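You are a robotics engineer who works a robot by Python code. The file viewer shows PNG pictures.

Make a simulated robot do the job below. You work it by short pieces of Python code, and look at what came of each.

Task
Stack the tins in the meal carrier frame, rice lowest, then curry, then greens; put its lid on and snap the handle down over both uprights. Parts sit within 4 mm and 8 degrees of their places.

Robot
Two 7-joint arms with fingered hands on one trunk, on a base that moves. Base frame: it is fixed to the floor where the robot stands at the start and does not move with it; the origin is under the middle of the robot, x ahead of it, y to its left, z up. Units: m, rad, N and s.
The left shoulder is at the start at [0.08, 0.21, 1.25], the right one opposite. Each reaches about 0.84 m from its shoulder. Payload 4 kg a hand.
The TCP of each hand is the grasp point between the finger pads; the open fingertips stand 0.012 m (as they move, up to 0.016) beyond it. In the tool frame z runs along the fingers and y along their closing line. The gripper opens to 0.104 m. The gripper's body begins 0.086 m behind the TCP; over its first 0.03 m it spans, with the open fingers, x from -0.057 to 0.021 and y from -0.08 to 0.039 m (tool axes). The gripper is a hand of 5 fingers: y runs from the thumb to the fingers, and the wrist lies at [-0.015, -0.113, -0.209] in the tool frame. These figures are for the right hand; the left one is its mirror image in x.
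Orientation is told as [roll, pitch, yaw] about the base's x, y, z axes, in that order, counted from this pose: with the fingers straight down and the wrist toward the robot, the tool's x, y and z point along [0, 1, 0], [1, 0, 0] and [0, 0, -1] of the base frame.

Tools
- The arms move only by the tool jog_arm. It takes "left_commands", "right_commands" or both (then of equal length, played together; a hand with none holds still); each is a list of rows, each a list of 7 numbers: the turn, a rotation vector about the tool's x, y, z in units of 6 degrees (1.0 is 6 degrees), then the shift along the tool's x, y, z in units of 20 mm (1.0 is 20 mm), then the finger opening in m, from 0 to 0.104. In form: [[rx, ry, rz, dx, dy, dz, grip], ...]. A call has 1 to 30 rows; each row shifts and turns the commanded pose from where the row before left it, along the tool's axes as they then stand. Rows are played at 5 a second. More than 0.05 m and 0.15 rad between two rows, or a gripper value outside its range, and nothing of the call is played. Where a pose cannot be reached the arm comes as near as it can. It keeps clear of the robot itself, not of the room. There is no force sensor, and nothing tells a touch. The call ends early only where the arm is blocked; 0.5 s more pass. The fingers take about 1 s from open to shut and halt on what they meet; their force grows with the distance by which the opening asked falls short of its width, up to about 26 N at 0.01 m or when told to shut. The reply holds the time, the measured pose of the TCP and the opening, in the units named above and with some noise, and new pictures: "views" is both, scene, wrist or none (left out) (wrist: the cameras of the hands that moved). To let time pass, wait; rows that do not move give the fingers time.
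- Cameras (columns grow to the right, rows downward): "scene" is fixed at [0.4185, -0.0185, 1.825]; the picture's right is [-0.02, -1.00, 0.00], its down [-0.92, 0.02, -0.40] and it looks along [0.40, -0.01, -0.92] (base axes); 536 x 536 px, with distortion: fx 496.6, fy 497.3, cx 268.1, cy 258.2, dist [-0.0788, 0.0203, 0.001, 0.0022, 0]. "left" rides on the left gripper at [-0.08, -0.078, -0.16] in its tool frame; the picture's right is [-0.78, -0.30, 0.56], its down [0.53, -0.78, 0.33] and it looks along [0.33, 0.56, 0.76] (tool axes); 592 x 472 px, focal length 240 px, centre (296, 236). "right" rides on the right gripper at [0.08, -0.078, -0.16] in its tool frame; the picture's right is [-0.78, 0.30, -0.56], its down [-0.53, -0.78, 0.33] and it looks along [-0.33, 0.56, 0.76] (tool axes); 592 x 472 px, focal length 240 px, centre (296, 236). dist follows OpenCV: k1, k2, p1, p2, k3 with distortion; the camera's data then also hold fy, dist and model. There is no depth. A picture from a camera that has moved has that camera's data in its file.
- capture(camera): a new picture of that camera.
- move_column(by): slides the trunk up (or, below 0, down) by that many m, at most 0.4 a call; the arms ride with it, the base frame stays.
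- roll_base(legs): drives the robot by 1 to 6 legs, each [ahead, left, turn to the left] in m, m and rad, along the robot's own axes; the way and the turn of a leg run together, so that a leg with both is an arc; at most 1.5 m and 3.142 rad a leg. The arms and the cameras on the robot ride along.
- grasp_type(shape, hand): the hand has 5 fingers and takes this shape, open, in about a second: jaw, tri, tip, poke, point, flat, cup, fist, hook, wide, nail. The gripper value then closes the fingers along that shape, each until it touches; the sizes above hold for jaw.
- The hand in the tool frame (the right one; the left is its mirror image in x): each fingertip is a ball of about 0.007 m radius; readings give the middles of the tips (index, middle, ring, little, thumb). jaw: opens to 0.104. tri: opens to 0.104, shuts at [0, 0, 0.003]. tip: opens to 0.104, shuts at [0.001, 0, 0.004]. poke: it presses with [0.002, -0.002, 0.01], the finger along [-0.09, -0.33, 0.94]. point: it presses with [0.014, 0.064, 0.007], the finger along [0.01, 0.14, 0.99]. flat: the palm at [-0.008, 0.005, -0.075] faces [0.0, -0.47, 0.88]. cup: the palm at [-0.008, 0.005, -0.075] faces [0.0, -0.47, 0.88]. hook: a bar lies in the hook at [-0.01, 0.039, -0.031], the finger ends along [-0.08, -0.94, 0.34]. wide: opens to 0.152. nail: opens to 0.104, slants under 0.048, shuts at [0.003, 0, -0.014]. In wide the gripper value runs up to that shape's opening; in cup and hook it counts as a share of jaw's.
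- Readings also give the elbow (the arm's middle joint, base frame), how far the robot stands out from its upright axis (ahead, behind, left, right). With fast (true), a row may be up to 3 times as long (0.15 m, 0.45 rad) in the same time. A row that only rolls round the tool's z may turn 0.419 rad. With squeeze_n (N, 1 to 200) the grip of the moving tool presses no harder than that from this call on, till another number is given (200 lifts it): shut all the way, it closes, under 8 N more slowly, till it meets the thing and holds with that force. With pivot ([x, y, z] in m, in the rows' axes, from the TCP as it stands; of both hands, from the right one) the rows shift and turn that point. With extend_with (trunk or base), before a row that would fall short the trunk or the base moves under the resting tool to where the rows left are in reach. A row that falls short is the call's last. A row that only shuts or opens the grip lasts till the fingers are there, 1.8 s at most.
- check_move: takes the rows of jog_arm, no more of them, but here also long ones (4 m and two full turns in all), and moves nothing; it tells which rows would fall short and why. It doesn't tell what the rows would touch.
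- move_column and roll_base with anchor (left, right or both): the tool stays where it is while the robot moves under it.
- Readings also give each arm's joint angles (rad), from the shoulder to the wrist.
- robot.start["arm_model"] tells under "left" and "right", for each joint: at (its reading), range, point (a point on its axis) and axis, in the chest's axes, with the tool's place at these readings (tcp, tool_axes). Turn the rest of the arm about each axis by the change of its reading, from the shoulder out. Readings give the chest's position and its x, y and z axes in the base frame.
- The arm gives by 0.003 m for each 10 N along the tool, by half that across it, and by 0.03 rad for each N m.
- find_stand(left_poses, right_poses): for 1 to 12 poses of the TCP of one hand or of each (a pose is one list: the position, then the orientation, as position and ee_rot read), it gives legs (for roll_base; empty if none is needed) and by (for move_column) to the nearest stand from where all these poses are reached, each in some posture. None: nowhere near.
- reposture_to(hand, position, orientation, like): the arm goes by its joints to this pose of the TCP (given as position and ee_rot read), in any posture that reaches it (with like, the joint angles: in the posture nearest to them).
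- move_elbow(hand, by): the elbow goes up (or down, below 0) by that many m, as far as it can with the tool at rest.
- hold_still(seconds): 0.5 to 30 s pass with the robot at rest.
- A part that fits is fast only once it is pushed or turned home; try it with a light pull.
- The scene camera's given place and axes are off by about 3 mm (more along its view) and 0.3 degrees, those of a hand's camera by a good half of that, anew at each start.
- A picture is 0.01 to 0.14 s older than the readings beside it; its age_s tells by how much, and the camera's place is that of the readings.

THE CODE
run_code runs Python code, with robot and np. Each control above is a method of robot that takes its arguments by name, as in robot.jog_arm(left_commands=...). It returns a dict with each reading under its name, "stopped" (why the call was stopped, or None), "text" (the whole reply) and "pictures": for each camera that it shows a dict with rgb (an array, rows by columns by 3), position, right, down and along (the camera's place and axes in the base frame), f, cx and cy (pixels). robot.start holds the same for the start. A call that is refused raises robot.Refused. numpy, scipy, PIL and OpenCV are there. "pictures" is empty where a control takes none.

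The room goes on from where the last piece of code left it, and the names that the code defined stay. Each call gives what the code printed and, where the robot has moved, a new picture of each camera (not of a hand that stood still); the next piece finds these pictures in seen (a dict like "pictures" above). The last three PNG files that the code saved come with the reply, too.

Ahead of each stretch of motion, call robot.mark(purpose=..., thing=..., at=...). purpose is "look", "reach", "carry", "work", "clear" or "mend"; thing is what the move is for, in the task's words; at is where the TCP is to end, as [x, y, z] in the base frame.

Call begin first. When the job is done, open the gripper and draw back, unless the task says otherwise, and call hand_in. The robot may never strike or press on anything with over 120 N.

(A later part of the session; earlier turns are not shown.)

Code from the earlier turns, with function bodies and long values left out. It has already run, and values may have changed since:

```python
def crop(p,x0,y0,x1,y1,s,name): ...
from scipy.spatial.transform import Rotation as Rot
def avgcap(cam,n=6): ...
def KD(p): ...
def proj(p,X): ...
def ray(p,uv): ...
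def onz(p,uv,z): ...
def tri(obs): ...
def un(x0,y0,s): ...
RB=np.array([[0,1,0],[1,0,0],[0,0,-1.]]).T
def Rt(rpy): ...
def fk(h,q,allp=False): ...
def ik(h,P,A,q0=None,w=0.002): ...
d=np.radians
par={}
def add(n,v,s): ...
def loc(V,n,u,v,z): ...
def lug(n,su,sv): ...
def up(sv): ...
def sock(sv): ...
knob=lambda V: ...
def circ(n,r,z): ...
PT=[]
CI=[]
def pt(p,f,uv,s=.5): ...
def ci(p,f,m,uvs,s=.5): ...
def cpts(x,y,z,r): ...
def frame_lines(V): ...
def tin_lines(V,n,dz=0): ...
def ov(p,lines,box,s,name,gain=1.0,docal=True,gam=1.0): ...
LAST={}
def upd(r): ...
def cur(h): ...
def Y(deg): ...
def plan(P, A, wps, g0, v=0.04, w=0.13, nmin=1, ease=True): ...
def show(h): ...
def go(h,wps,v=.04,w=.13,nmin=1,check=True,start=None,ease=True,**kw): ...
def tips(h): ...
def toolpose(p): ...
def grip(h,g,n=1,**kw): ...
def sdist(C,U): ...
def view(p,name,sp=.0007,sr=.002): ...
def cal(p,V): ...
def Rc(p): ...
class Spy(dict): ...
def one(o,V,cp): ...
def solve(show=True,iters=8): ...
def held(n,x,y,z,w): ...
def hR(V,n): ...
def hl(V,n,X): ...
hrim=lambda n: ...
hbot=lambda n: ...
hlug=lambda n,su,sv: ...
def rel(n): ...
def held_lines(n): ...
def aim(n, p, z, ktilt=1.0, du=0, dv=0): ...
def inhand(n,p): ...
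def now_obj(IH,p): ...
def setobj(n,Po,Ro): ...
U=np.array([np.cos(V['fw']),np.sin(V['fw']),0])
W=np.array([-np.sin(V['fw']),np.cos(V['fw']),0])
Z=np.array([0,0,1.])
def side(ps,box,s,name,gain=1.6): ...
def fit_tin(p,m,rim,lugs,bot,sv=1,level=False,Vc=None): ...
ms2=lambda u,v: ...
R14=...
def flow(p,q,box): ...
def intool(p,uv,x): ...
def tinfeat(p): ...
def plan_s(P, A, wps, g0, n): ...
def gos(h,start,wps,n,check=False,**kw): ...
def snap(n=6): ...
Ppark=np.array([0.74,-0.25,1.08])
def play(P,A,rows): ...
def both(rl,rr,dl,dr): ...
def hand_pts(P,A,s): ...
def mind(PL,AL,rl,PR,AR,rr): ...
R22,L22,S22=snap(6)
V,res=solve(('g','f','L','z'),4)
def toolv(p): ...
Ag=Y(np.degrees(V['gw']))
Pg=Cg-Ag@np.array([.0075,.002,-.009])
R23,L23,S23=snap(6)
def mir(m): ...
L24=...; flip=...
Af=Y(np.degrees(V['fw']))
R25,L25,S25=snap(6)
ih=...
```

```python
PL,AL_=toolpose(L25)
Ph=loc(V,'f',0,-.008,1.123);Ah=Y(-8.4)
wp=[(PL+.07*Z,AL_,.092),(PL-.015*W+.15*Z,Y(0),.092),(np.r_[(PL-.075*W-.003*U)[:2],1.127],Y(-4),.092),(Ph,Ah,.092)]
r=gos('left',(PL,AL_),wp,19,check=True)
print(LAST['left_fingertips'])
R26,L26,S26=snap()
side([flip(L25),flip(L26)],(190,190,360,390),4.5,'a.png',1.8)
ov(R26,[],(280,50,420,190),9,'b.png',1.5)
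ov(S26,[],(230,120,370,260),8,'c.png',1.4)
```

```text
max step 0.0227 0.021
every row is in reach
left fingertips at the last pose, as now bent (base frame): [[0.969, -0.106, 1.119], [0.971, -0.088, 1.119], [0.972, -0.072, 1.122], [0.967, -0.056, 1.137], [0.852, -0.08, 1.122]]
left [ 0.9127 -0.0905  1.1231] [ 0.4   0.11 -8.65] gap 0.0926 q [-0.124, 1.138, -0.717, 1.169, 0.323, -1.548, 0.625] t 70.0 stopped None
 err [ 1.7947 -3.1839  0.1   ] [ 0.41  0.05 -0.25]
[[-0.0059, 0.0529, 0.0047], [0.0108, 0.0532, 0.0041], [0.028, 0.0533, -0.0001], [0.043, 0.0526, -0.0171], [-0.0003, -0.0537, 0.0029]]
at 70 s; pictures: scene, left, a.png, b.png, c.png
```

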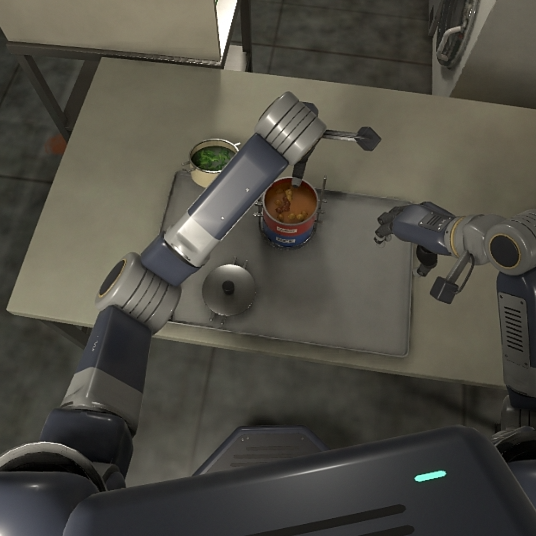

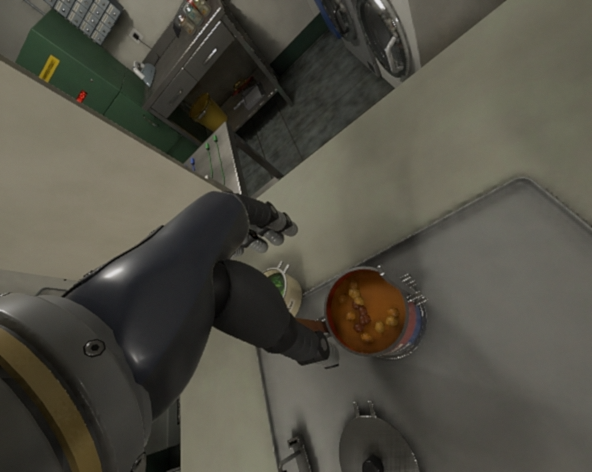

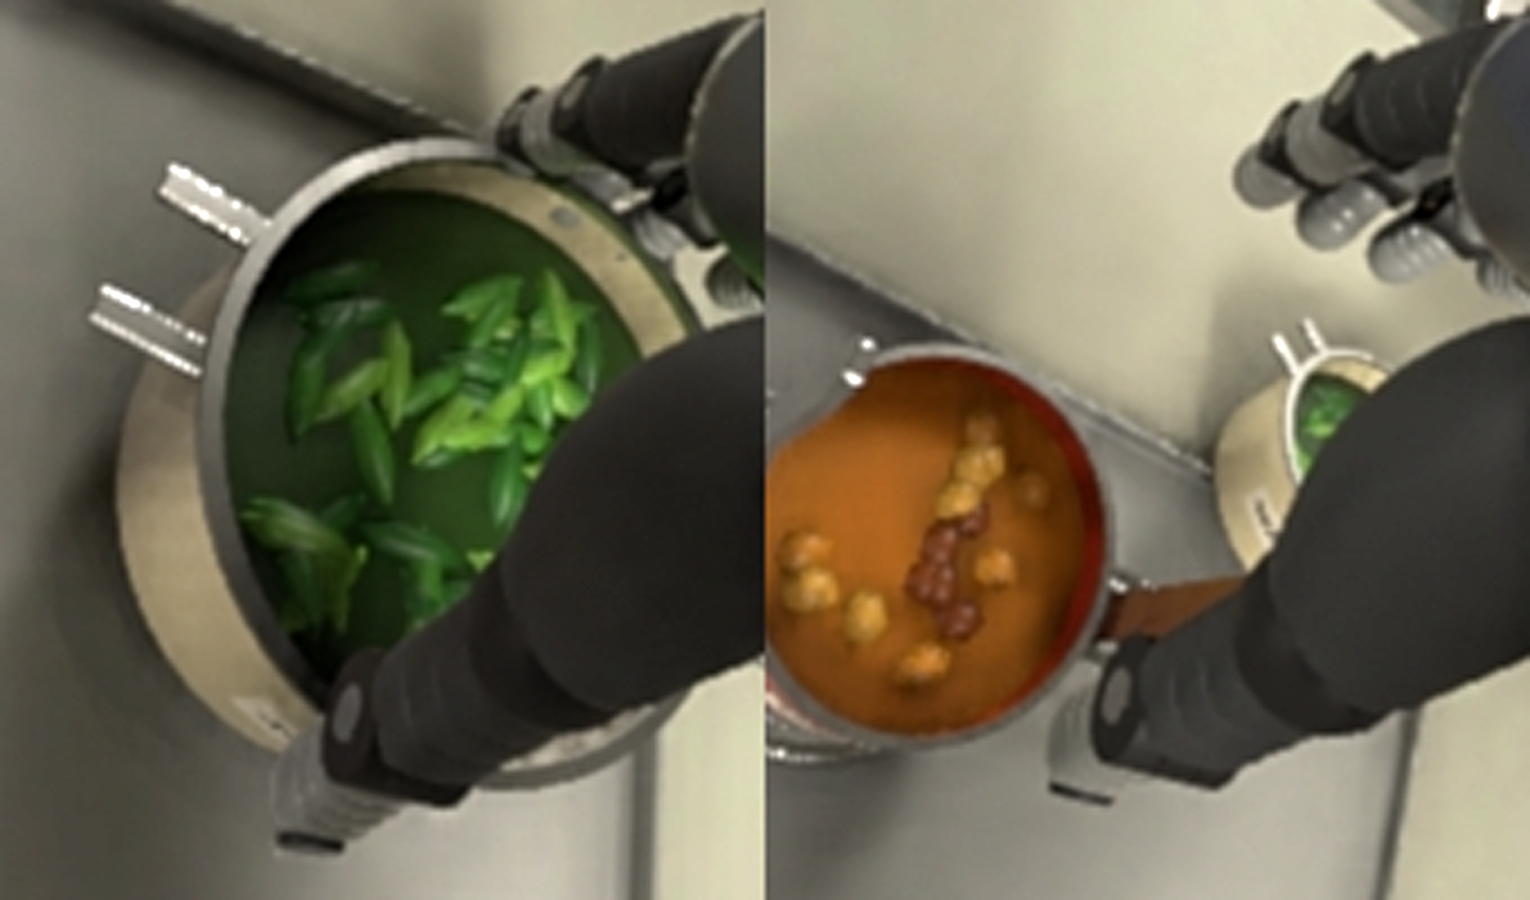

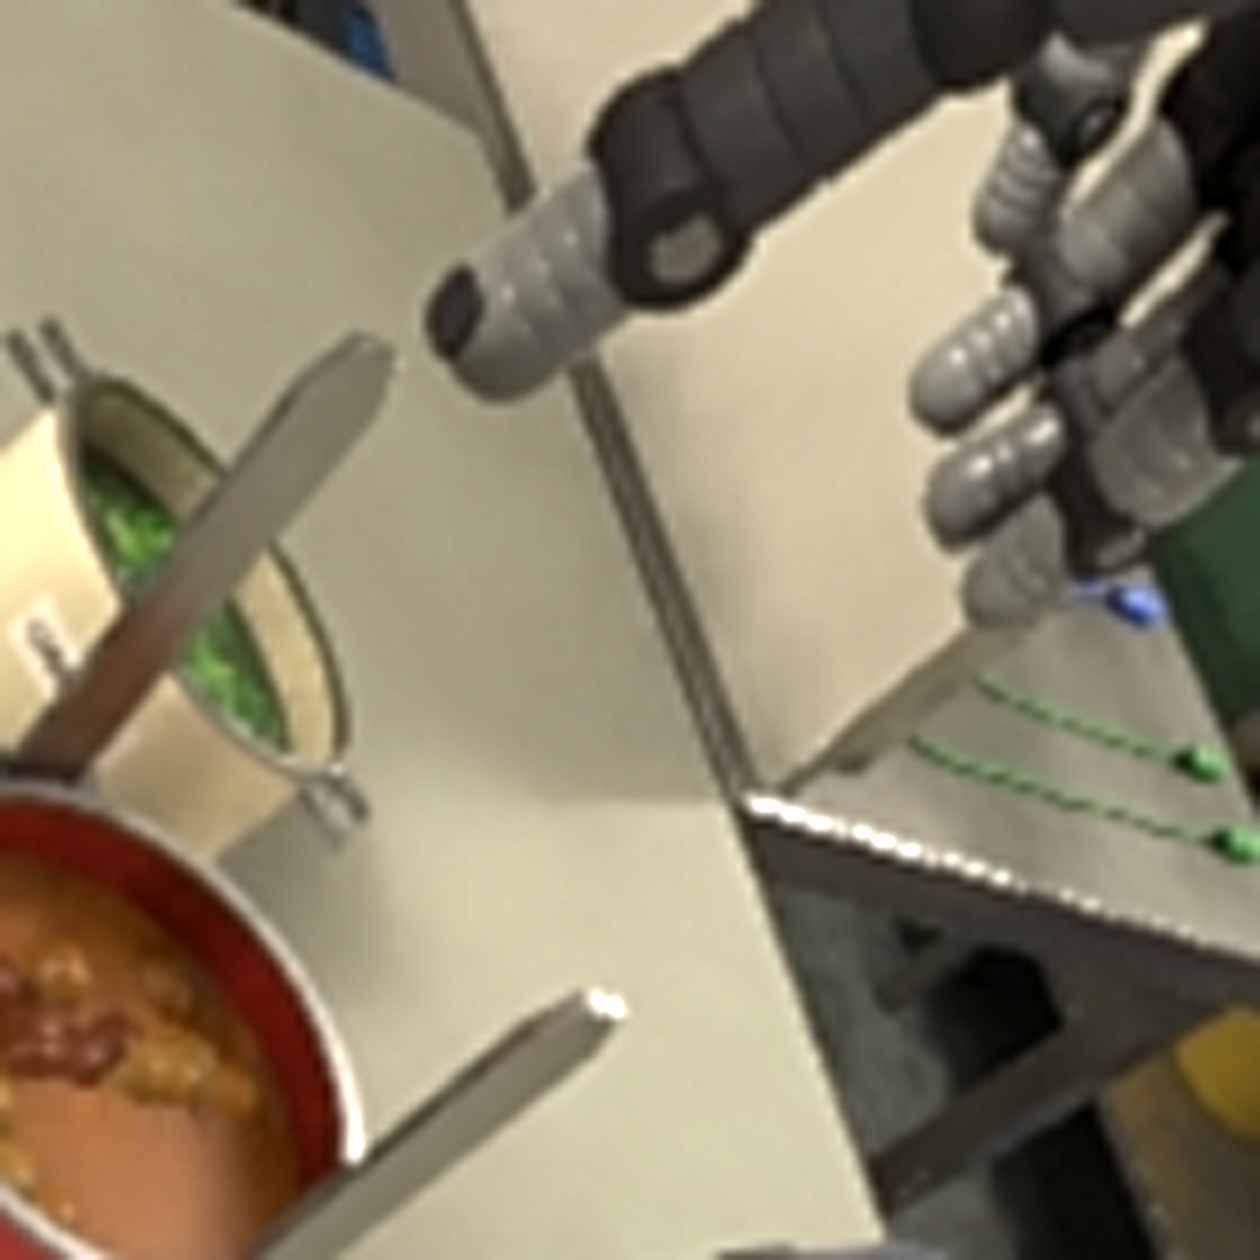

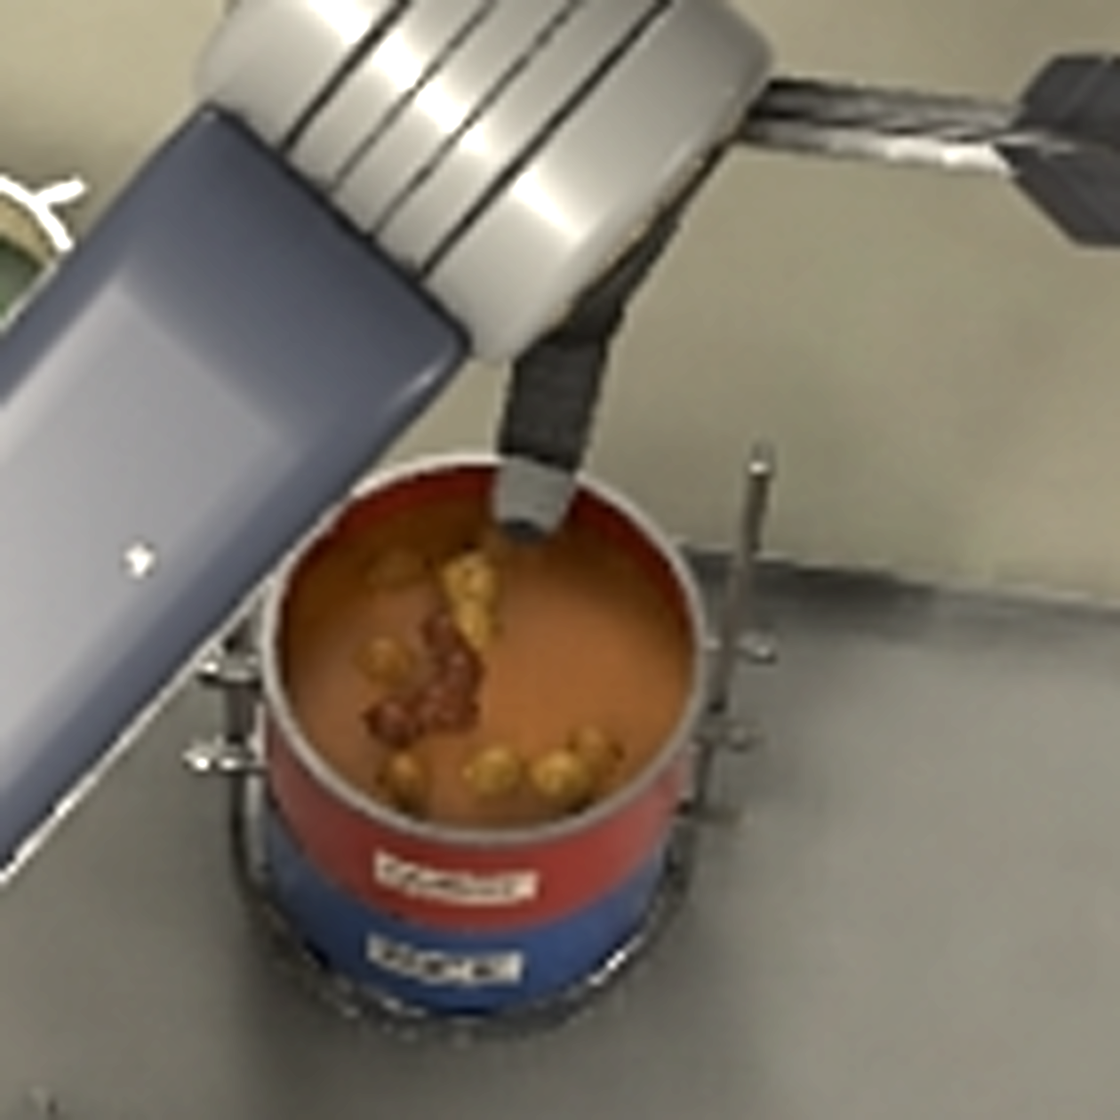

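```python
ov(S26,[],(150,100,290,240),9,'a.png',1.4)
ov(R26,[],(215,40,355,180),9,'b.png',1.3)
ov(L26,[],(235,225,345,345),10,'c.png',1.4)
```

```text
at 70 s; pictures: a.png, b.png, c.png
```

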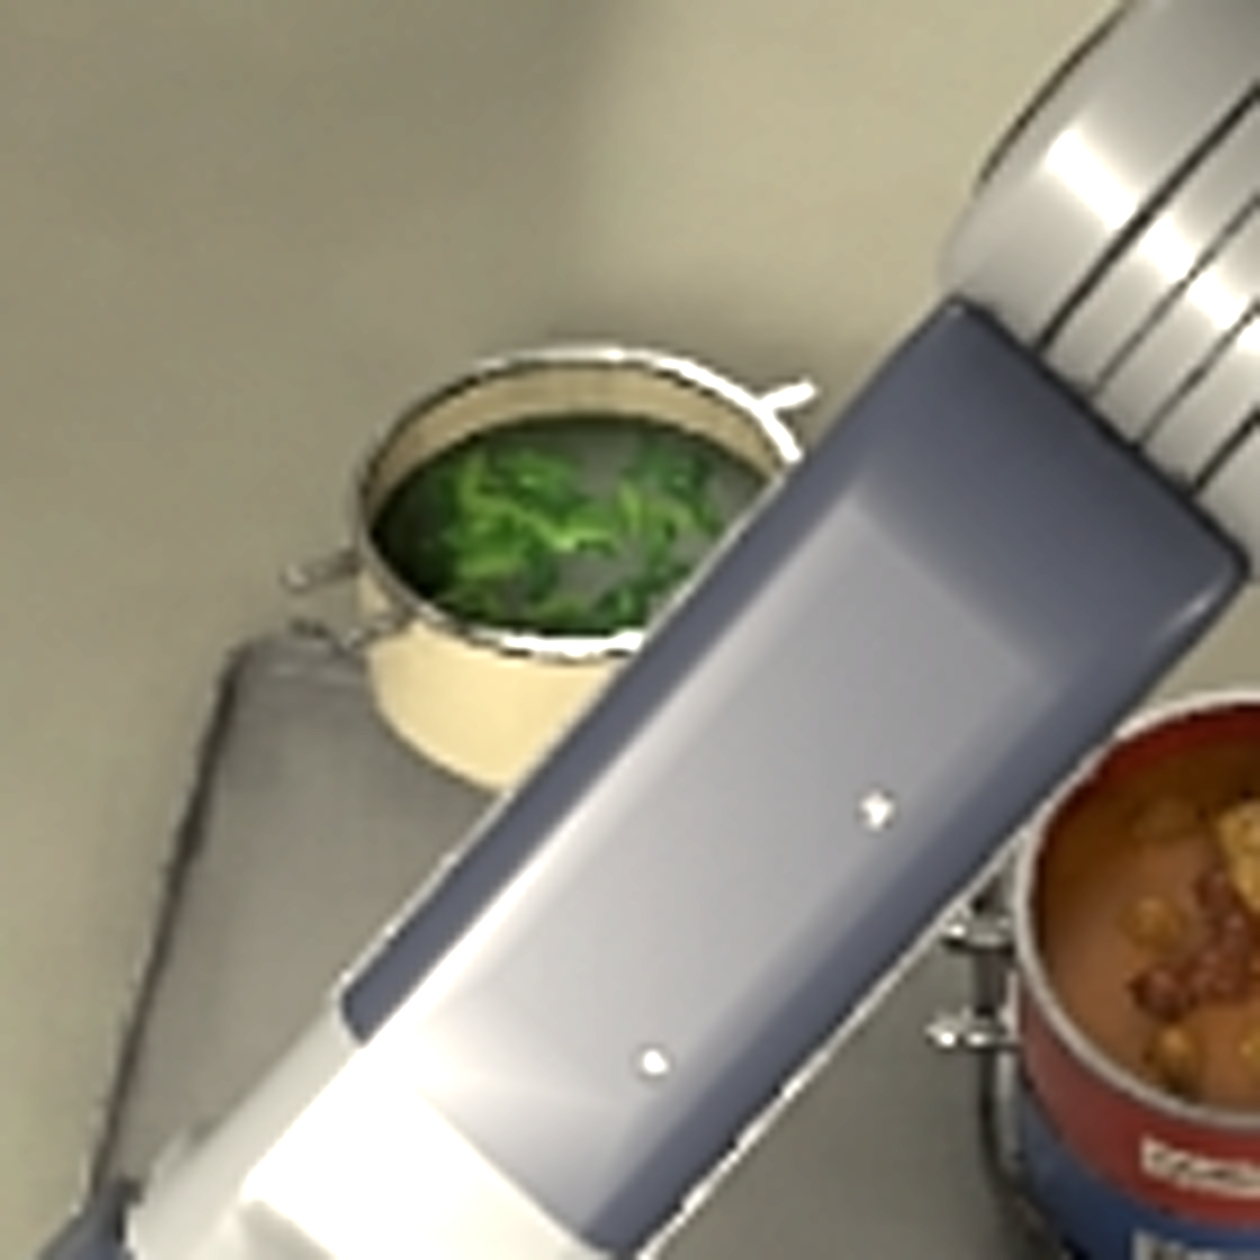

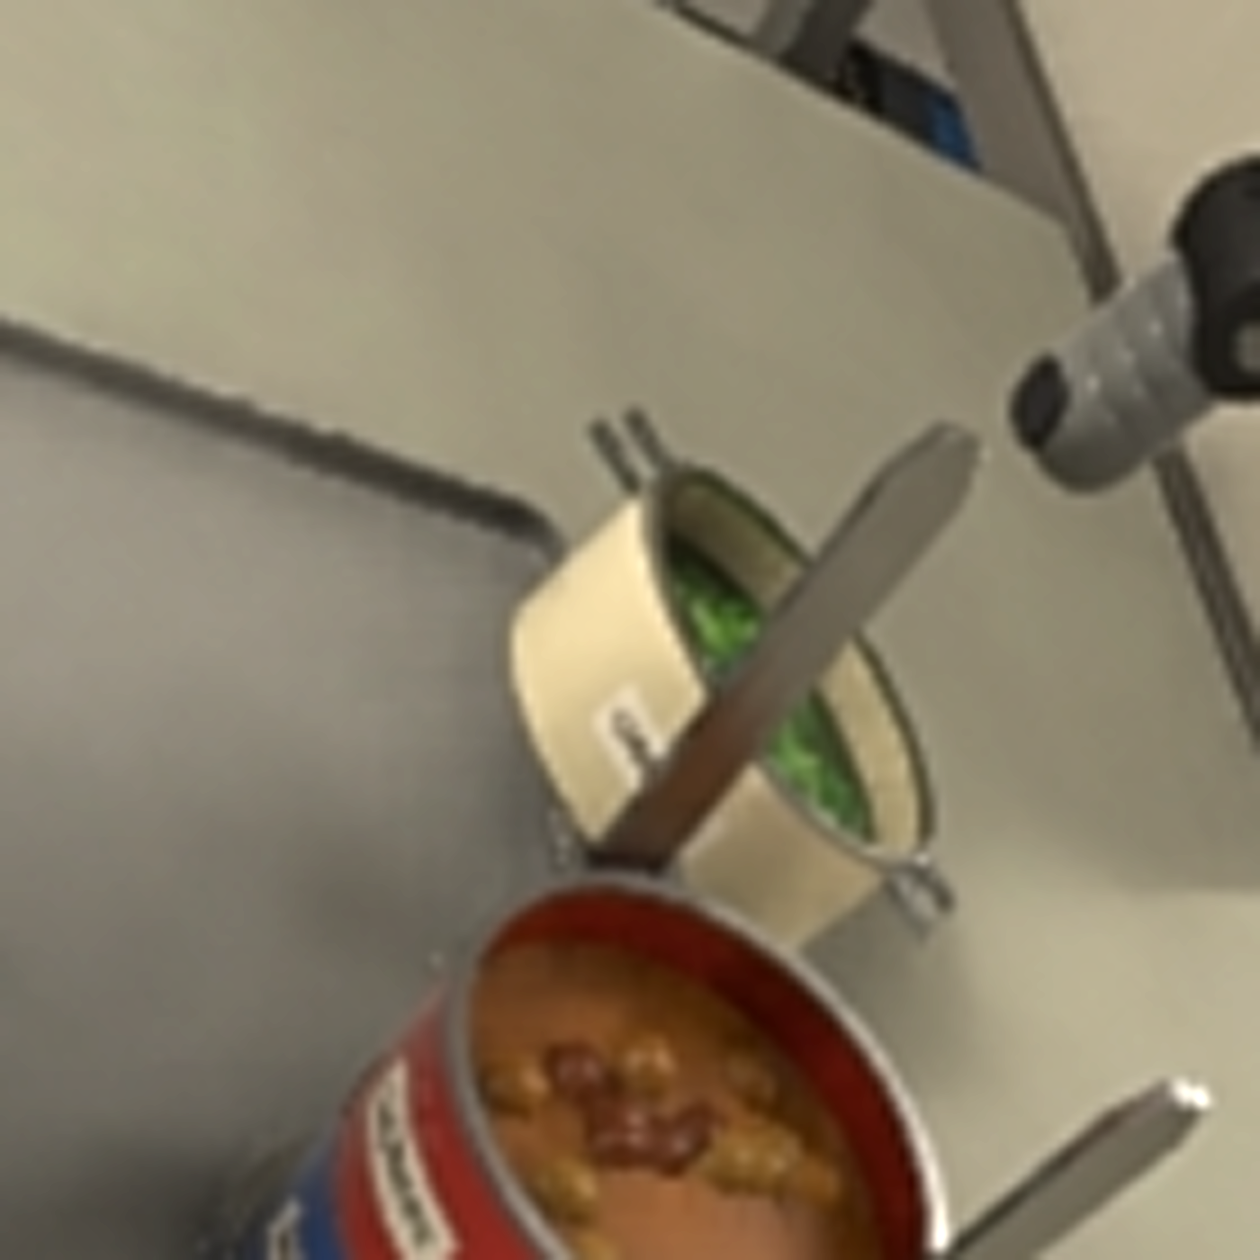

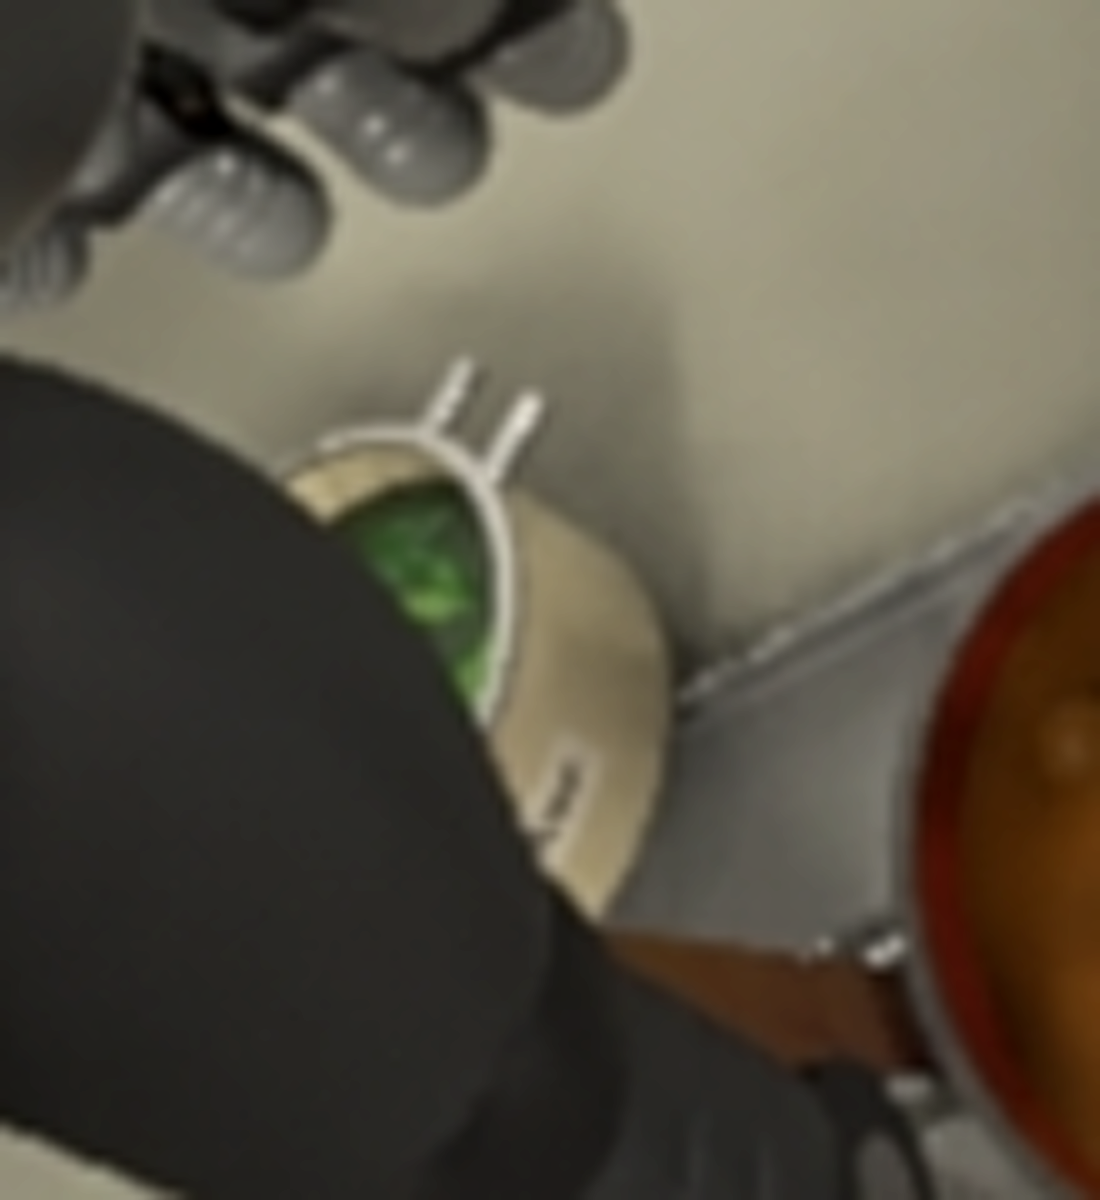

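```python
view(R26,'R26');view(L26,'L26')
held('G2',1.06,.08,.92,d(25));par['G2_a'][2]=par['G2_b'][2]=.5
m=un(150,100,9)
ci(S26,hrim('G2'),m,[(362,510),(420,405),(520,358),(620,353),(720,380),(790,450),(400,600),(480,640),(580,650)])
pt(S26,hlug('G2',1,-1),m(813,388));pt(S26,hlug('G2',1,1),m(288,578));ci(S26,hbot('G2'),m,[(375,680),(430,750),(490,785)],.7)
m=un(215,40,9)
ci(R26,hrim('G2'),m,[(655,520),(690,470),(780,530),(880,680),(927,810),(890,858),(800,800),(680,640)])
for a_,b_,u,v in[(-1,1,595,425),(1,1,633,413),(1,-1,945,905),(-1,-1,925,930)]: pt(R26,hlug('G2',a_,b_),m(u,v),.7)
ci(R26,hbot('G2'),m,[(512,660),(535,740),(590,835)],.7);pt(R26,up(1),m(962,432));pt(R26,up(-1),m(1190,1092))
m=un(235,225,10)
ci(L26,hrim('G2'),m,[(330,442),(410,433),(480,480),(505,590),(485,715)])
pt(L26,hlug('G2',1,-1),m(465,360));pt(L26,hlug('G2',-1,-1),m(533,395));ci(L26,hbot('G2'),m,[(670,690),(640,590),(570,520),(650,820),(605,910)],.7)
V,res=solve(('G2','f'),8)
print(hR(V,'G2'),hl(V,'G2',cpts(0,0,-.051,.05))[:,2].min())
for o,r_ in zip(PT+CI,res):
    if any(o[0] is x for x in(R26,L26,S26)): print(o[0]['cam'],np.atleast_2d(o[2])[0].round(0),(r_*o[3]).round(1))
print(LAST['robot x, y, heading'],LAST['chest position'],LAST['stands out'])
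```

```text
rms 0.9313963130742545 it 4
fx=0.9123±0.7; fy=-0.0795±0.7; fw=-9.8d±0.3; fu=0.0603±0.2; ft=1.0686±1.6; fr=0.0628±0.2; fz=0.8695±1.8; G2x=1.0556±1.5; G2y=0.0769±1.1; G2z=0.9228±2.2; G2w=29.6d±0.7; G2_a=8.5d±0.6; G2_b=11.0d±0.5
[[ 0.8469 -0.4759  0.2374]
 [ 0.4969  0.8671 -0.0346]
 [-0.1894  0.1472  0.9708]] 0.8612778111687062
S [240. 143.] [ 0.  -0.1]
S [182. 164.] [0.2 0.3]
R [281.  87.] [-0.3 -0.1]
R [285.  85.] [-0.5 -0. ]
R [320. 140.] [1.1 0.1]
R [317. 143.] [0.7 0.2]
R [321.  88.] [-0.2  0.1]
R [347. 161.] [-0.2 -0.1]
L [281. 261.] [0.5 0.1]
L [288. 264.] [ 0.4 -0. ]
S [190. 156.] [-0.7 -0.3  0.2  0.2  0.3  0.   0.4  0.3 -0. ]
S [191. 175.] [-0.2 -0.4  0.2]
R [287.  97.] [-0.9  0.2  0.1 -0.7 -0.3  0.  -0.1  0.5]
R [271. 113.] [ 0.1 -0.  -0.1]
L [268. 269.] [ 0.1  0.   0.1 -0.3 -0. ]
L [302. 294.] [ 0.4 -0.3  0.5  0.8  0.8]
[0.2979, -0.0387, -0.003] [0.3008, -0.0425, 1.3208] [0.691, 0.27, 0.281, 0.441]
at 70 s; pictures: none, as the robot has not moved
```

```python
Rg=hR(V,'G2');Cg=np.array([V['G2x'],V['G2y'],V['G2z']]);Ag=Rg@RB;Pg=Cg-Ag@np.array([.0075,.0005,-.009]);ng=Rg[:,2]
rpy=lambda A:Rot.from_matrix(A@RB.T).as_euler('xyz')
print(Pg,np.degrees(rpy(Ag)))
Lp=[(Pg,Ag),(Pg+.05*ng,Ag),(Pg+[-.01,0,.03],Y(25)),(np.array([1.03,.03,1.10]),Y(10)),(loc(V,'f',0,-.008,1.123),Af),(np.array([.77,.165,.92]),Y(-95)),(np.array([.79,.14,1.02]),Y(-70)),(loc(V,'f',0,0,1.135),Af)]
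Rp=[(Ppark,Y(42)),(np.array([.763,.046,.888]),Y(69)),(np.array([.80,.0,1.04]),Y(35)),(loc(V,'f',0,0,1.10),Af)]
for dx,dz in[(.08,0),(.10,0),(.12,0)]:
    print(dx,dz);ch=np.array(LAST['chest position'])+[dx,0,dz]
    for h,PP in(('left',Lp),('right',Rp)):
        for P_,A_ in PP:
            q,e=ik(h,P_-ch,A_,LAST[h+'_joint angles']);print('  ',h,q.round(2),round(e,4))
print(robot.find_stand(left_poses=[[*map(float,P_),*map(float,rpy(A_))] for P_,A_ in Lp])['text'])
ov(R22,[],(0,150,150,472),3,'a.png',1.7)
```

```text
[1.0566 0.0704 0.913 ] [ 8.6234 10.9166 30.4019]
0.08 0
   left [-0.2   1.19 -0.75  0.19  0.25 -1.15  0.95] 0.0001
   left [-0.19  1.26 -0.74  0.21  0.26 -1.24  0.91] 0.0001
   left [ 0.05  0.9  -0.76  0.88  0.03 -1.25  1.03] 0.0
   left [ 0.06  1.07 -0.69  1.16  0.21 -1.55  0.72] 0.0
   left [-0.08  1.   -0.76  1.51  0.29 -1.73  0.71] 0.0
   left [ 0.74  0.34 -0.55  1.54  0.85 -1.93 -1.61] 0.0001
   left [ 0.67  0.41 -0.49  1.84  0.89 -1.91 -0.98] 0.0001
   left [-0.06  1.02 -0.74  1.52  0.31 -1.76  0.69] 0.0
   right [ 1.23  0.5  -0.96  2.23  0.97 -1.84 -0.36] 0.0
   right [ 0.33  0.44 -1.25  1.54  0.61 -1.05 -0.3 ] 0.0
   right [ 0.23  0.67 -1.09  1.88  0.38 -1.54  0.47] 0.0
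   right [ 0.14  0.97 -0.93  1.62  0.26 -1.83  0.99] 0.0001
0.1 0
   left [-0.11  1.08 -0.75  0.45  0.19 -1.28  0.99] 0.0
   left [-0.11  1.15 -0.73  0.48  0.21 -1.37  0.95] 0.0
   left [ 0.08  0.83 -0.76  1.   -0.01 -1.3   1.03] 0.0
   left [ 0.07  1.03 -0.7   1.26  0.2  -1.6   0.74] 0.0
   left [-0.08  0.97 -0.77  1.58  0.28 -1.78  0.74] 0.0
   left [ 0.72  0.27 -0.48  1.61  0.8  -1.98 -1.65] 0.0001
   left [ 0.67  0.35 -0.45  1.91  0.87 -1.95 -1.  ] 0.0001
   left [-0.06  0.99 -0.76  1.6   0.3  -1.8   0.72] 0.0
   right [ 1.28  0.43 -0.97  2.3   0.96 -1.9  -0.39] 0.0
   right [ 0.38  0.38 -1.3   1.6   0.55 -1.07 -0.29] 0.0
   right [ 0.24  0.64 -1.12  1.95  0.35 -1.58  0.49] 0.0
   right [ 0.14  0.93 -0.94  1.7   0.24 -1.88  1.01] 0.0001
0.12 0
   left [-0.06  0.99 -0.75  0.64  0.15 -1.37  1.01] 0.0
   left [-0.06  1.07 -0.73  0.66  0.17 -1.46  0.97] 0.0
   left [ 0.11  0.77 -0.76  1.11 -0.04 -1.35  1.03] 0.0
   left [ 0.09  0.99 -0.71  1.36  0.18 -1.66  0.75] 0.0
   left [-0.08  0.95 -0.79  1.66  0.26 -1.83  0.77] 0.0
   left [ 0.87  0.22 -0.61  1.68  0.8  -2.   -1.65] 0.0001
   left [ 0.67  0.28 -0.42  1.98  0.85 -2.   -1.02] 0.0001
   left [-0.07  0.97 -0.77  1.67  0.29 -1.85  0.75] 0.0
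   right [ 1.33  0.36 -0.95  2.36  0.95 -1.96 -0.44] 0.0
   right [ 0.44  0.31 -1.35  1.65  0.49 -1.09 -0.29] 0.0
   right [ 0.24  0.6  -1.15  2.01  0.3  -1.61  0.51] 0.0
   right [ 0.15  0.9  -0.95  1.77  0.21 -1.93  1.02] 0.0001
legs: [[0.225, 0.0, 0.0]]
by: 0.0
at 70 s; pictures: scene, a.png
```

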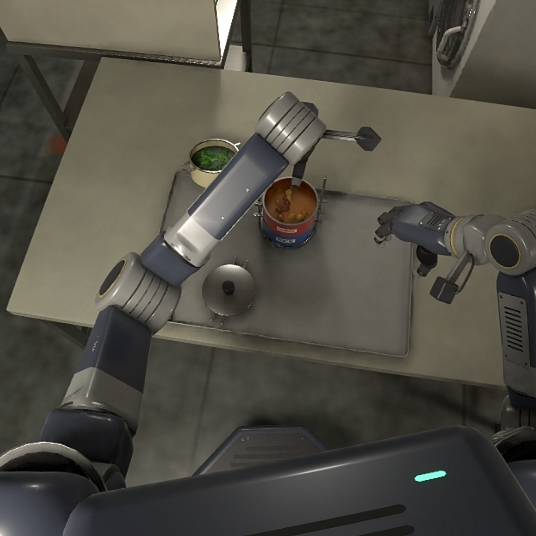

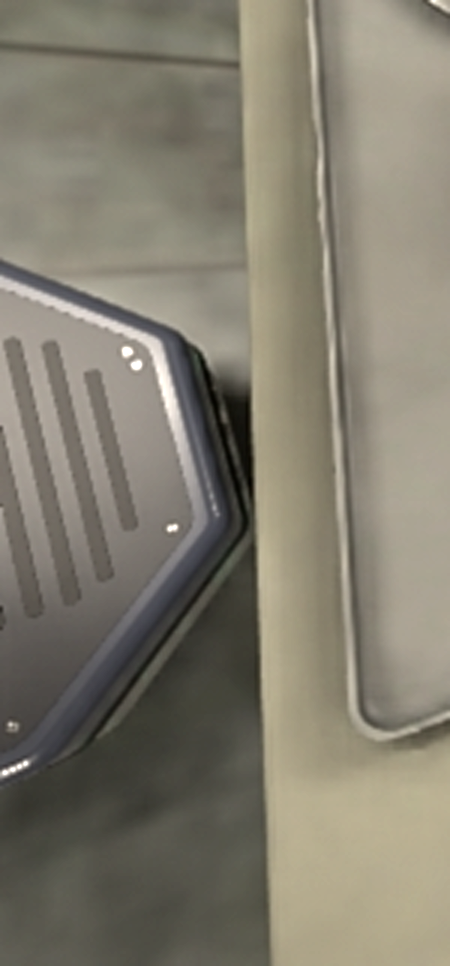

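```python
robot.mark(purpose="mend",thing="greens tin",at=[float(x) for x in Pg])
r=upd(robot.roll_base(legs=[[0.11,0,0]],anchor='right'));show('left');show('right');print(LAST['robot x, y, heading'],LAST['chest position'])
L27=avgcap('left',5);L27['cam']='L'
PL,AL_=toolpose(L27)
if not LAST['stopped']:
    mid=Rot.from_rotvec(.7*Rot.from_matrix(Ag@AL_.T).as_rotvec()).as_matrix()@AL_
    r=gos('left',(PL,AL_),[(np.array([1.065,.02,1.07]),mid,.135),(Pg+.09*ng,Ag,.135),(Pg+.045*ng,Ag,.133)],13,check=True)
    R28,L28,S28=snap()
    ov(L28,held_lines('G2'),(252,220,412,380),7,'a.png',1.6)
    ov(R28,held_lines('G2')+frame_lines(V),(215,20,375,180),8,'b.png',1.3)
```

```text
left [ 1.0211 -0.0919  1.1209] [ 0.4   0.11 -8.65] gap 0.0926 q [-0.124, 1.138, -0.717, 1.168, 0.323, -1.546, 0.625] t 72.8 stopped None
right [ 0.7403 -0.2496  1.0788] [ 0.17 -0.29 42.06] gap 0.0619 q [1.37, 0.41, -1.018, 2.337, 0.984, -1.906, -0.407] t 72.8 stopped None
[0.4121, -0.0414, -0.002] [0.4115, -0.0423, 1.3204]
max step 0.026 0.102
every row is in reach
left fingertips at the last pose, as now bent (base frame): [[1.113, 0.088, 0.941], [1.105, 0.103, 0.944], [1.098, 0.118, 0.95], [1.094, 0.13, 0.969], [1.02, 0.04, 0.963]]
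left [1.0665 0.0675 0.9553] [ 8.82 10.89 30.48] gap 0.1333 q [-0.077, 1.084, -0.709, 0.618, 0.157, -1.436, 0.963] t 75.6 stopped None
 err [-0.7789 -1.3756 -1.4219] [0.18 0.07 0.04]
at 76 s; pictures: scene, left, a.png, b.png
```

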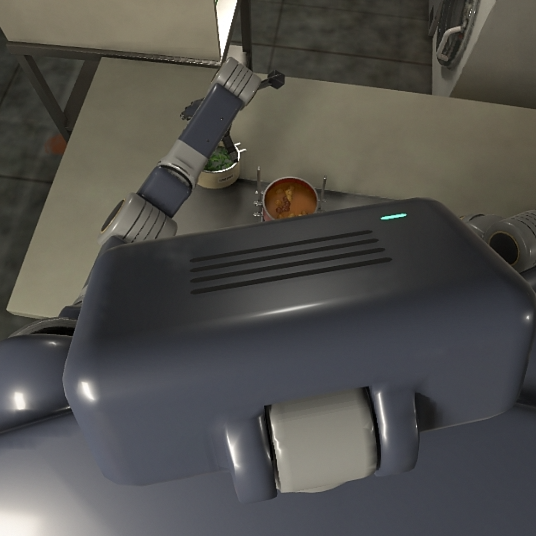

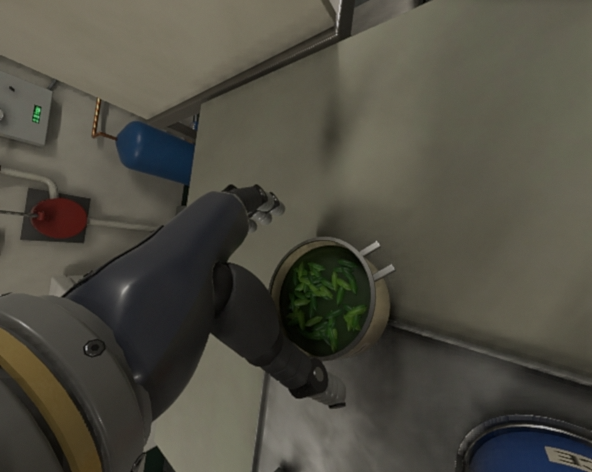

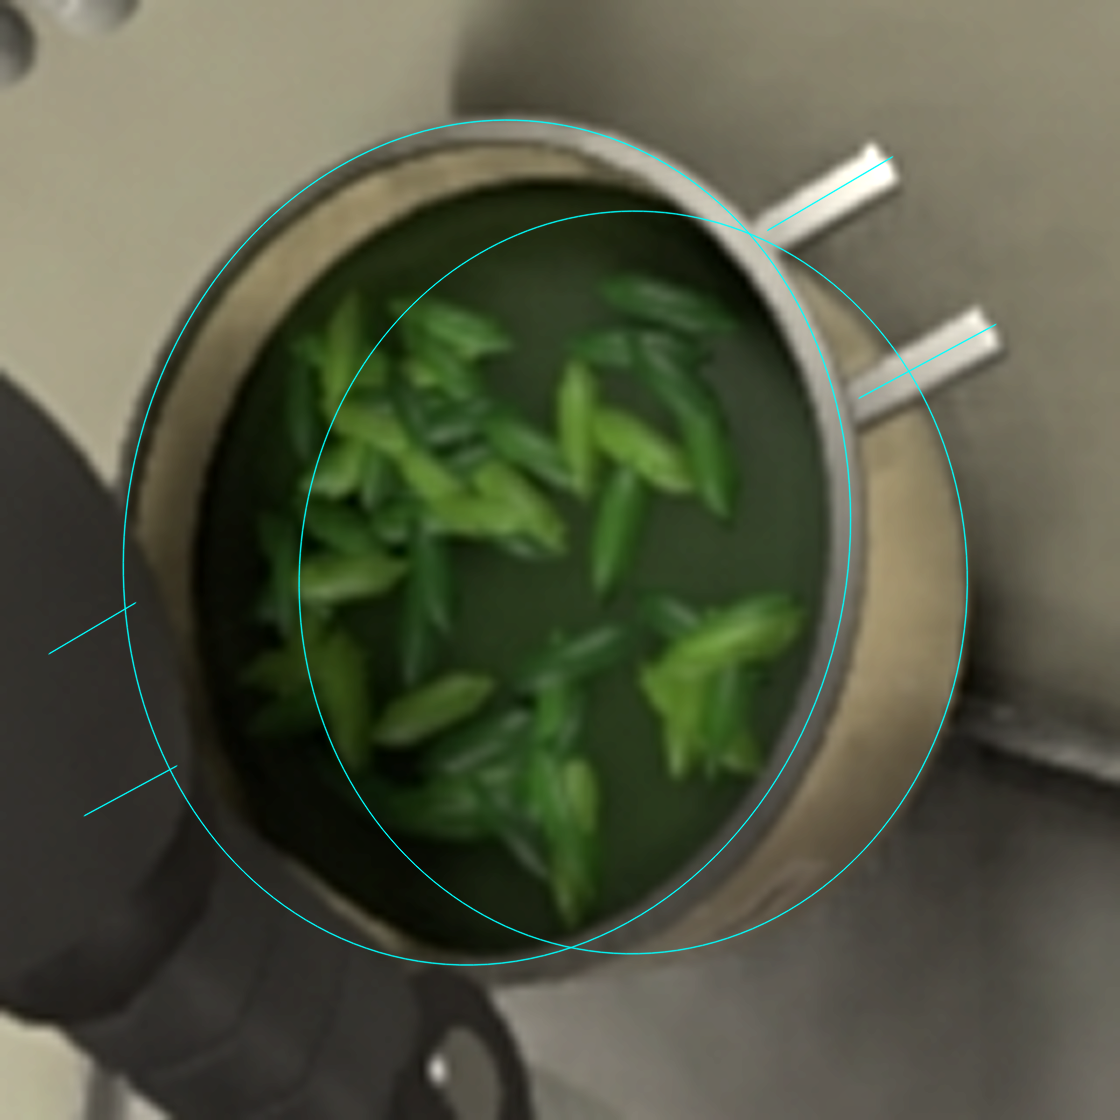

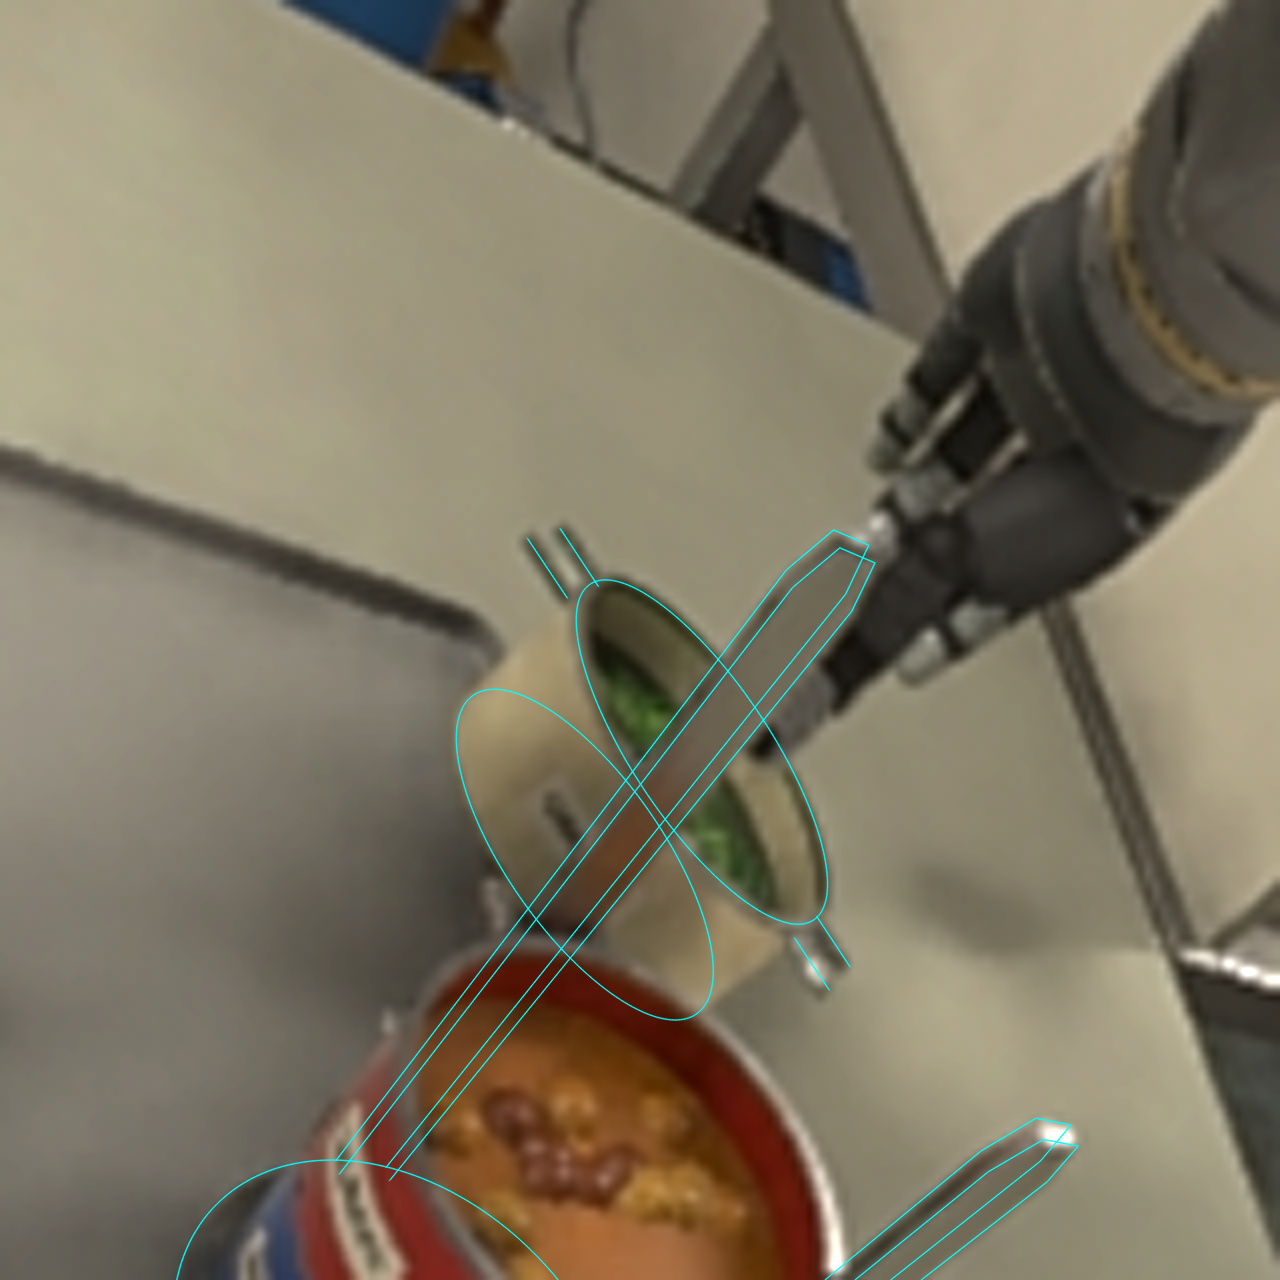

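```python
view(L28,'L28');view(R28,'R28');m=un(252,220,7)
ci(L28,hrim('G2'),m,[(128,500),(180,335),(300,195),(500,129),(650,170),(757,260),(828,410),(849,540),(810,745),(700,897),(520,970)],.6)
pt(L28,hlug('G2',1,-1),m(886,163),.6);pt(L28,hlug('G2',-1,-1),m(991,328),.6)
ci(L28,hbot('G2'),m,[(968,600),(930,760),(835,880),(700,953),(935,420),(850,300)],.8)
V,res=solve(('G2',),4)
Rg=hR(V,'G2');Cg=np.array([V['G2x'],V['G2y'],V['G2z']]);Ag=Rg@RB;Pg=Cg-Ag@np.array([.0075,.0003,-.009]);ng=Rg[:,2]
PL,AL_=toolv(L28)
r=gos('left',(PL,AL_),[(Pg+.025*ng,Ag,.132),(Pg,Ag,.13)],5)
R29,L29,S29=snap()
side([flip(L23),flip(L29)],(190,190,360,390),4.5,'b.png',1.7)
```

```text
rms 0.9314239574743242 it 3
G2x=1.0547±1.0; G2y=0.0765±0.8; G2z=0.9239±1.6; G2w=30.1d±0.4; G2_a=8.5d±0.4; G2_b=10.4d±0.4
max step 0.0132 0.01
left [1.0552 0.0688 0.9135] [ 8.54 10.49 30.83] gap 0.1299 q [-0.077, 1.009, -0.717, 0.611, 0.124, -1.367, 1.012] t 77.0 stopped None
 err [-0.8087 -1.3691 -0.556 ] [-0.12  0.12 -0.04]
at 77 s; pictures: scene, left, b.png
```

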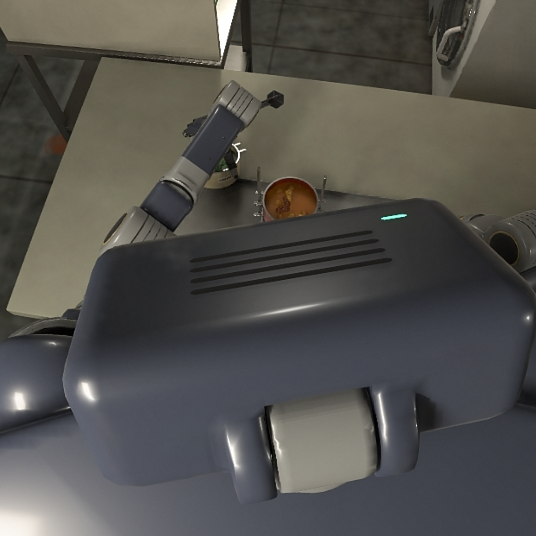

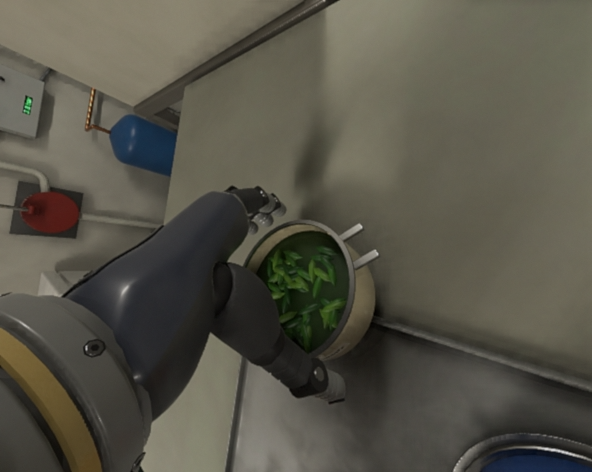

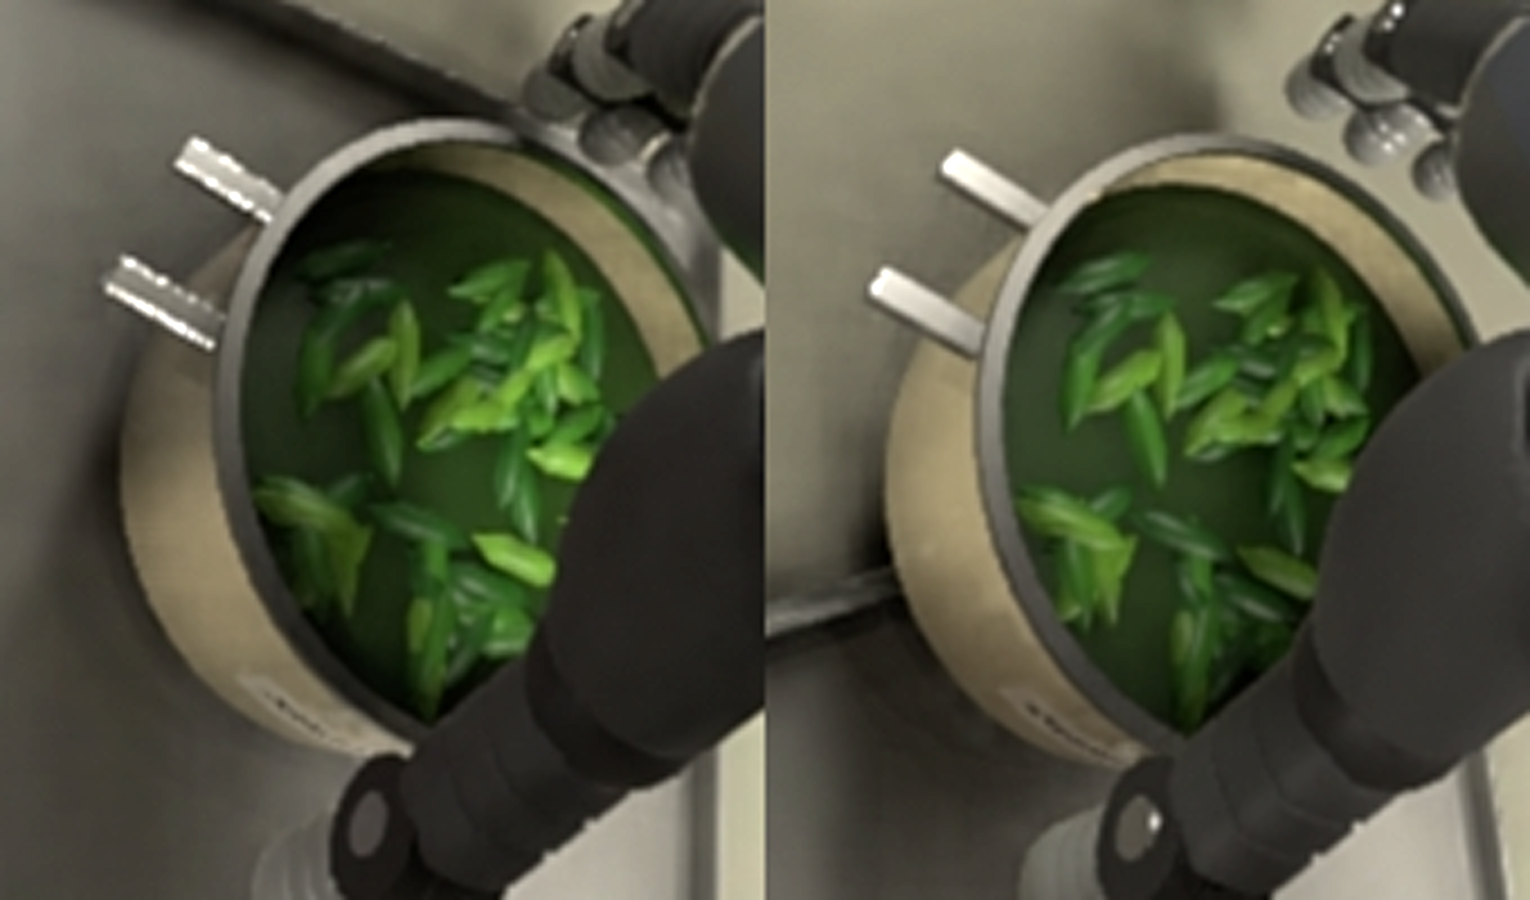

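```python
ih=fit_tin(L29,mir(ms2),[(989,410),(1008,298),(1055,212),(1130,157),(1215,141),(1295,157),(1390,226),(1455,320),(999,510),(1040,617),(1105,697),(1165,737)],[(948,162),(877,284)],[(886,480),(910,357),(965,278),(912,602),(980,697),(1060,750)],sv=-1)
r=grip('left',.092,4,squeeze_n=14)
R30,L30,S30=snap()
side([flip(L24),flip(L30)],(190,190,360,390),4.5,'b.png',1.8)
print(Ag.T@(toolpose(L30)[0]-toolpose(L29)[0])*1e3)
```

```text
world [1.0552 0.0752 0.9227] [29.81  8.47 10.73] in tool mm [ 8.1297  1.5114 -6.7563] rms 0.61 tcp [1.0563 0.0677 0.9152]
left [1.0555 0.069  0.914 ] [ 8.54 10.6  30.83] gap 0.0999 q [-0.077, 1.011, -0.716, 0.609, 0.126, -1.367, 1.011] t 79.6 stopped None
[[-0.0061, 0.0593, 0.0027], [0.0114, 0.0609, 0.002], [0.0277, 0.058, 0.0005], [0.0429, 0.0547, -0.0172], [-0.0004, -0.0572, 0.0017]]
[ 1.2031  0.5931 -1.0903]
at 80 s; pictures: scene, left, b.png
```

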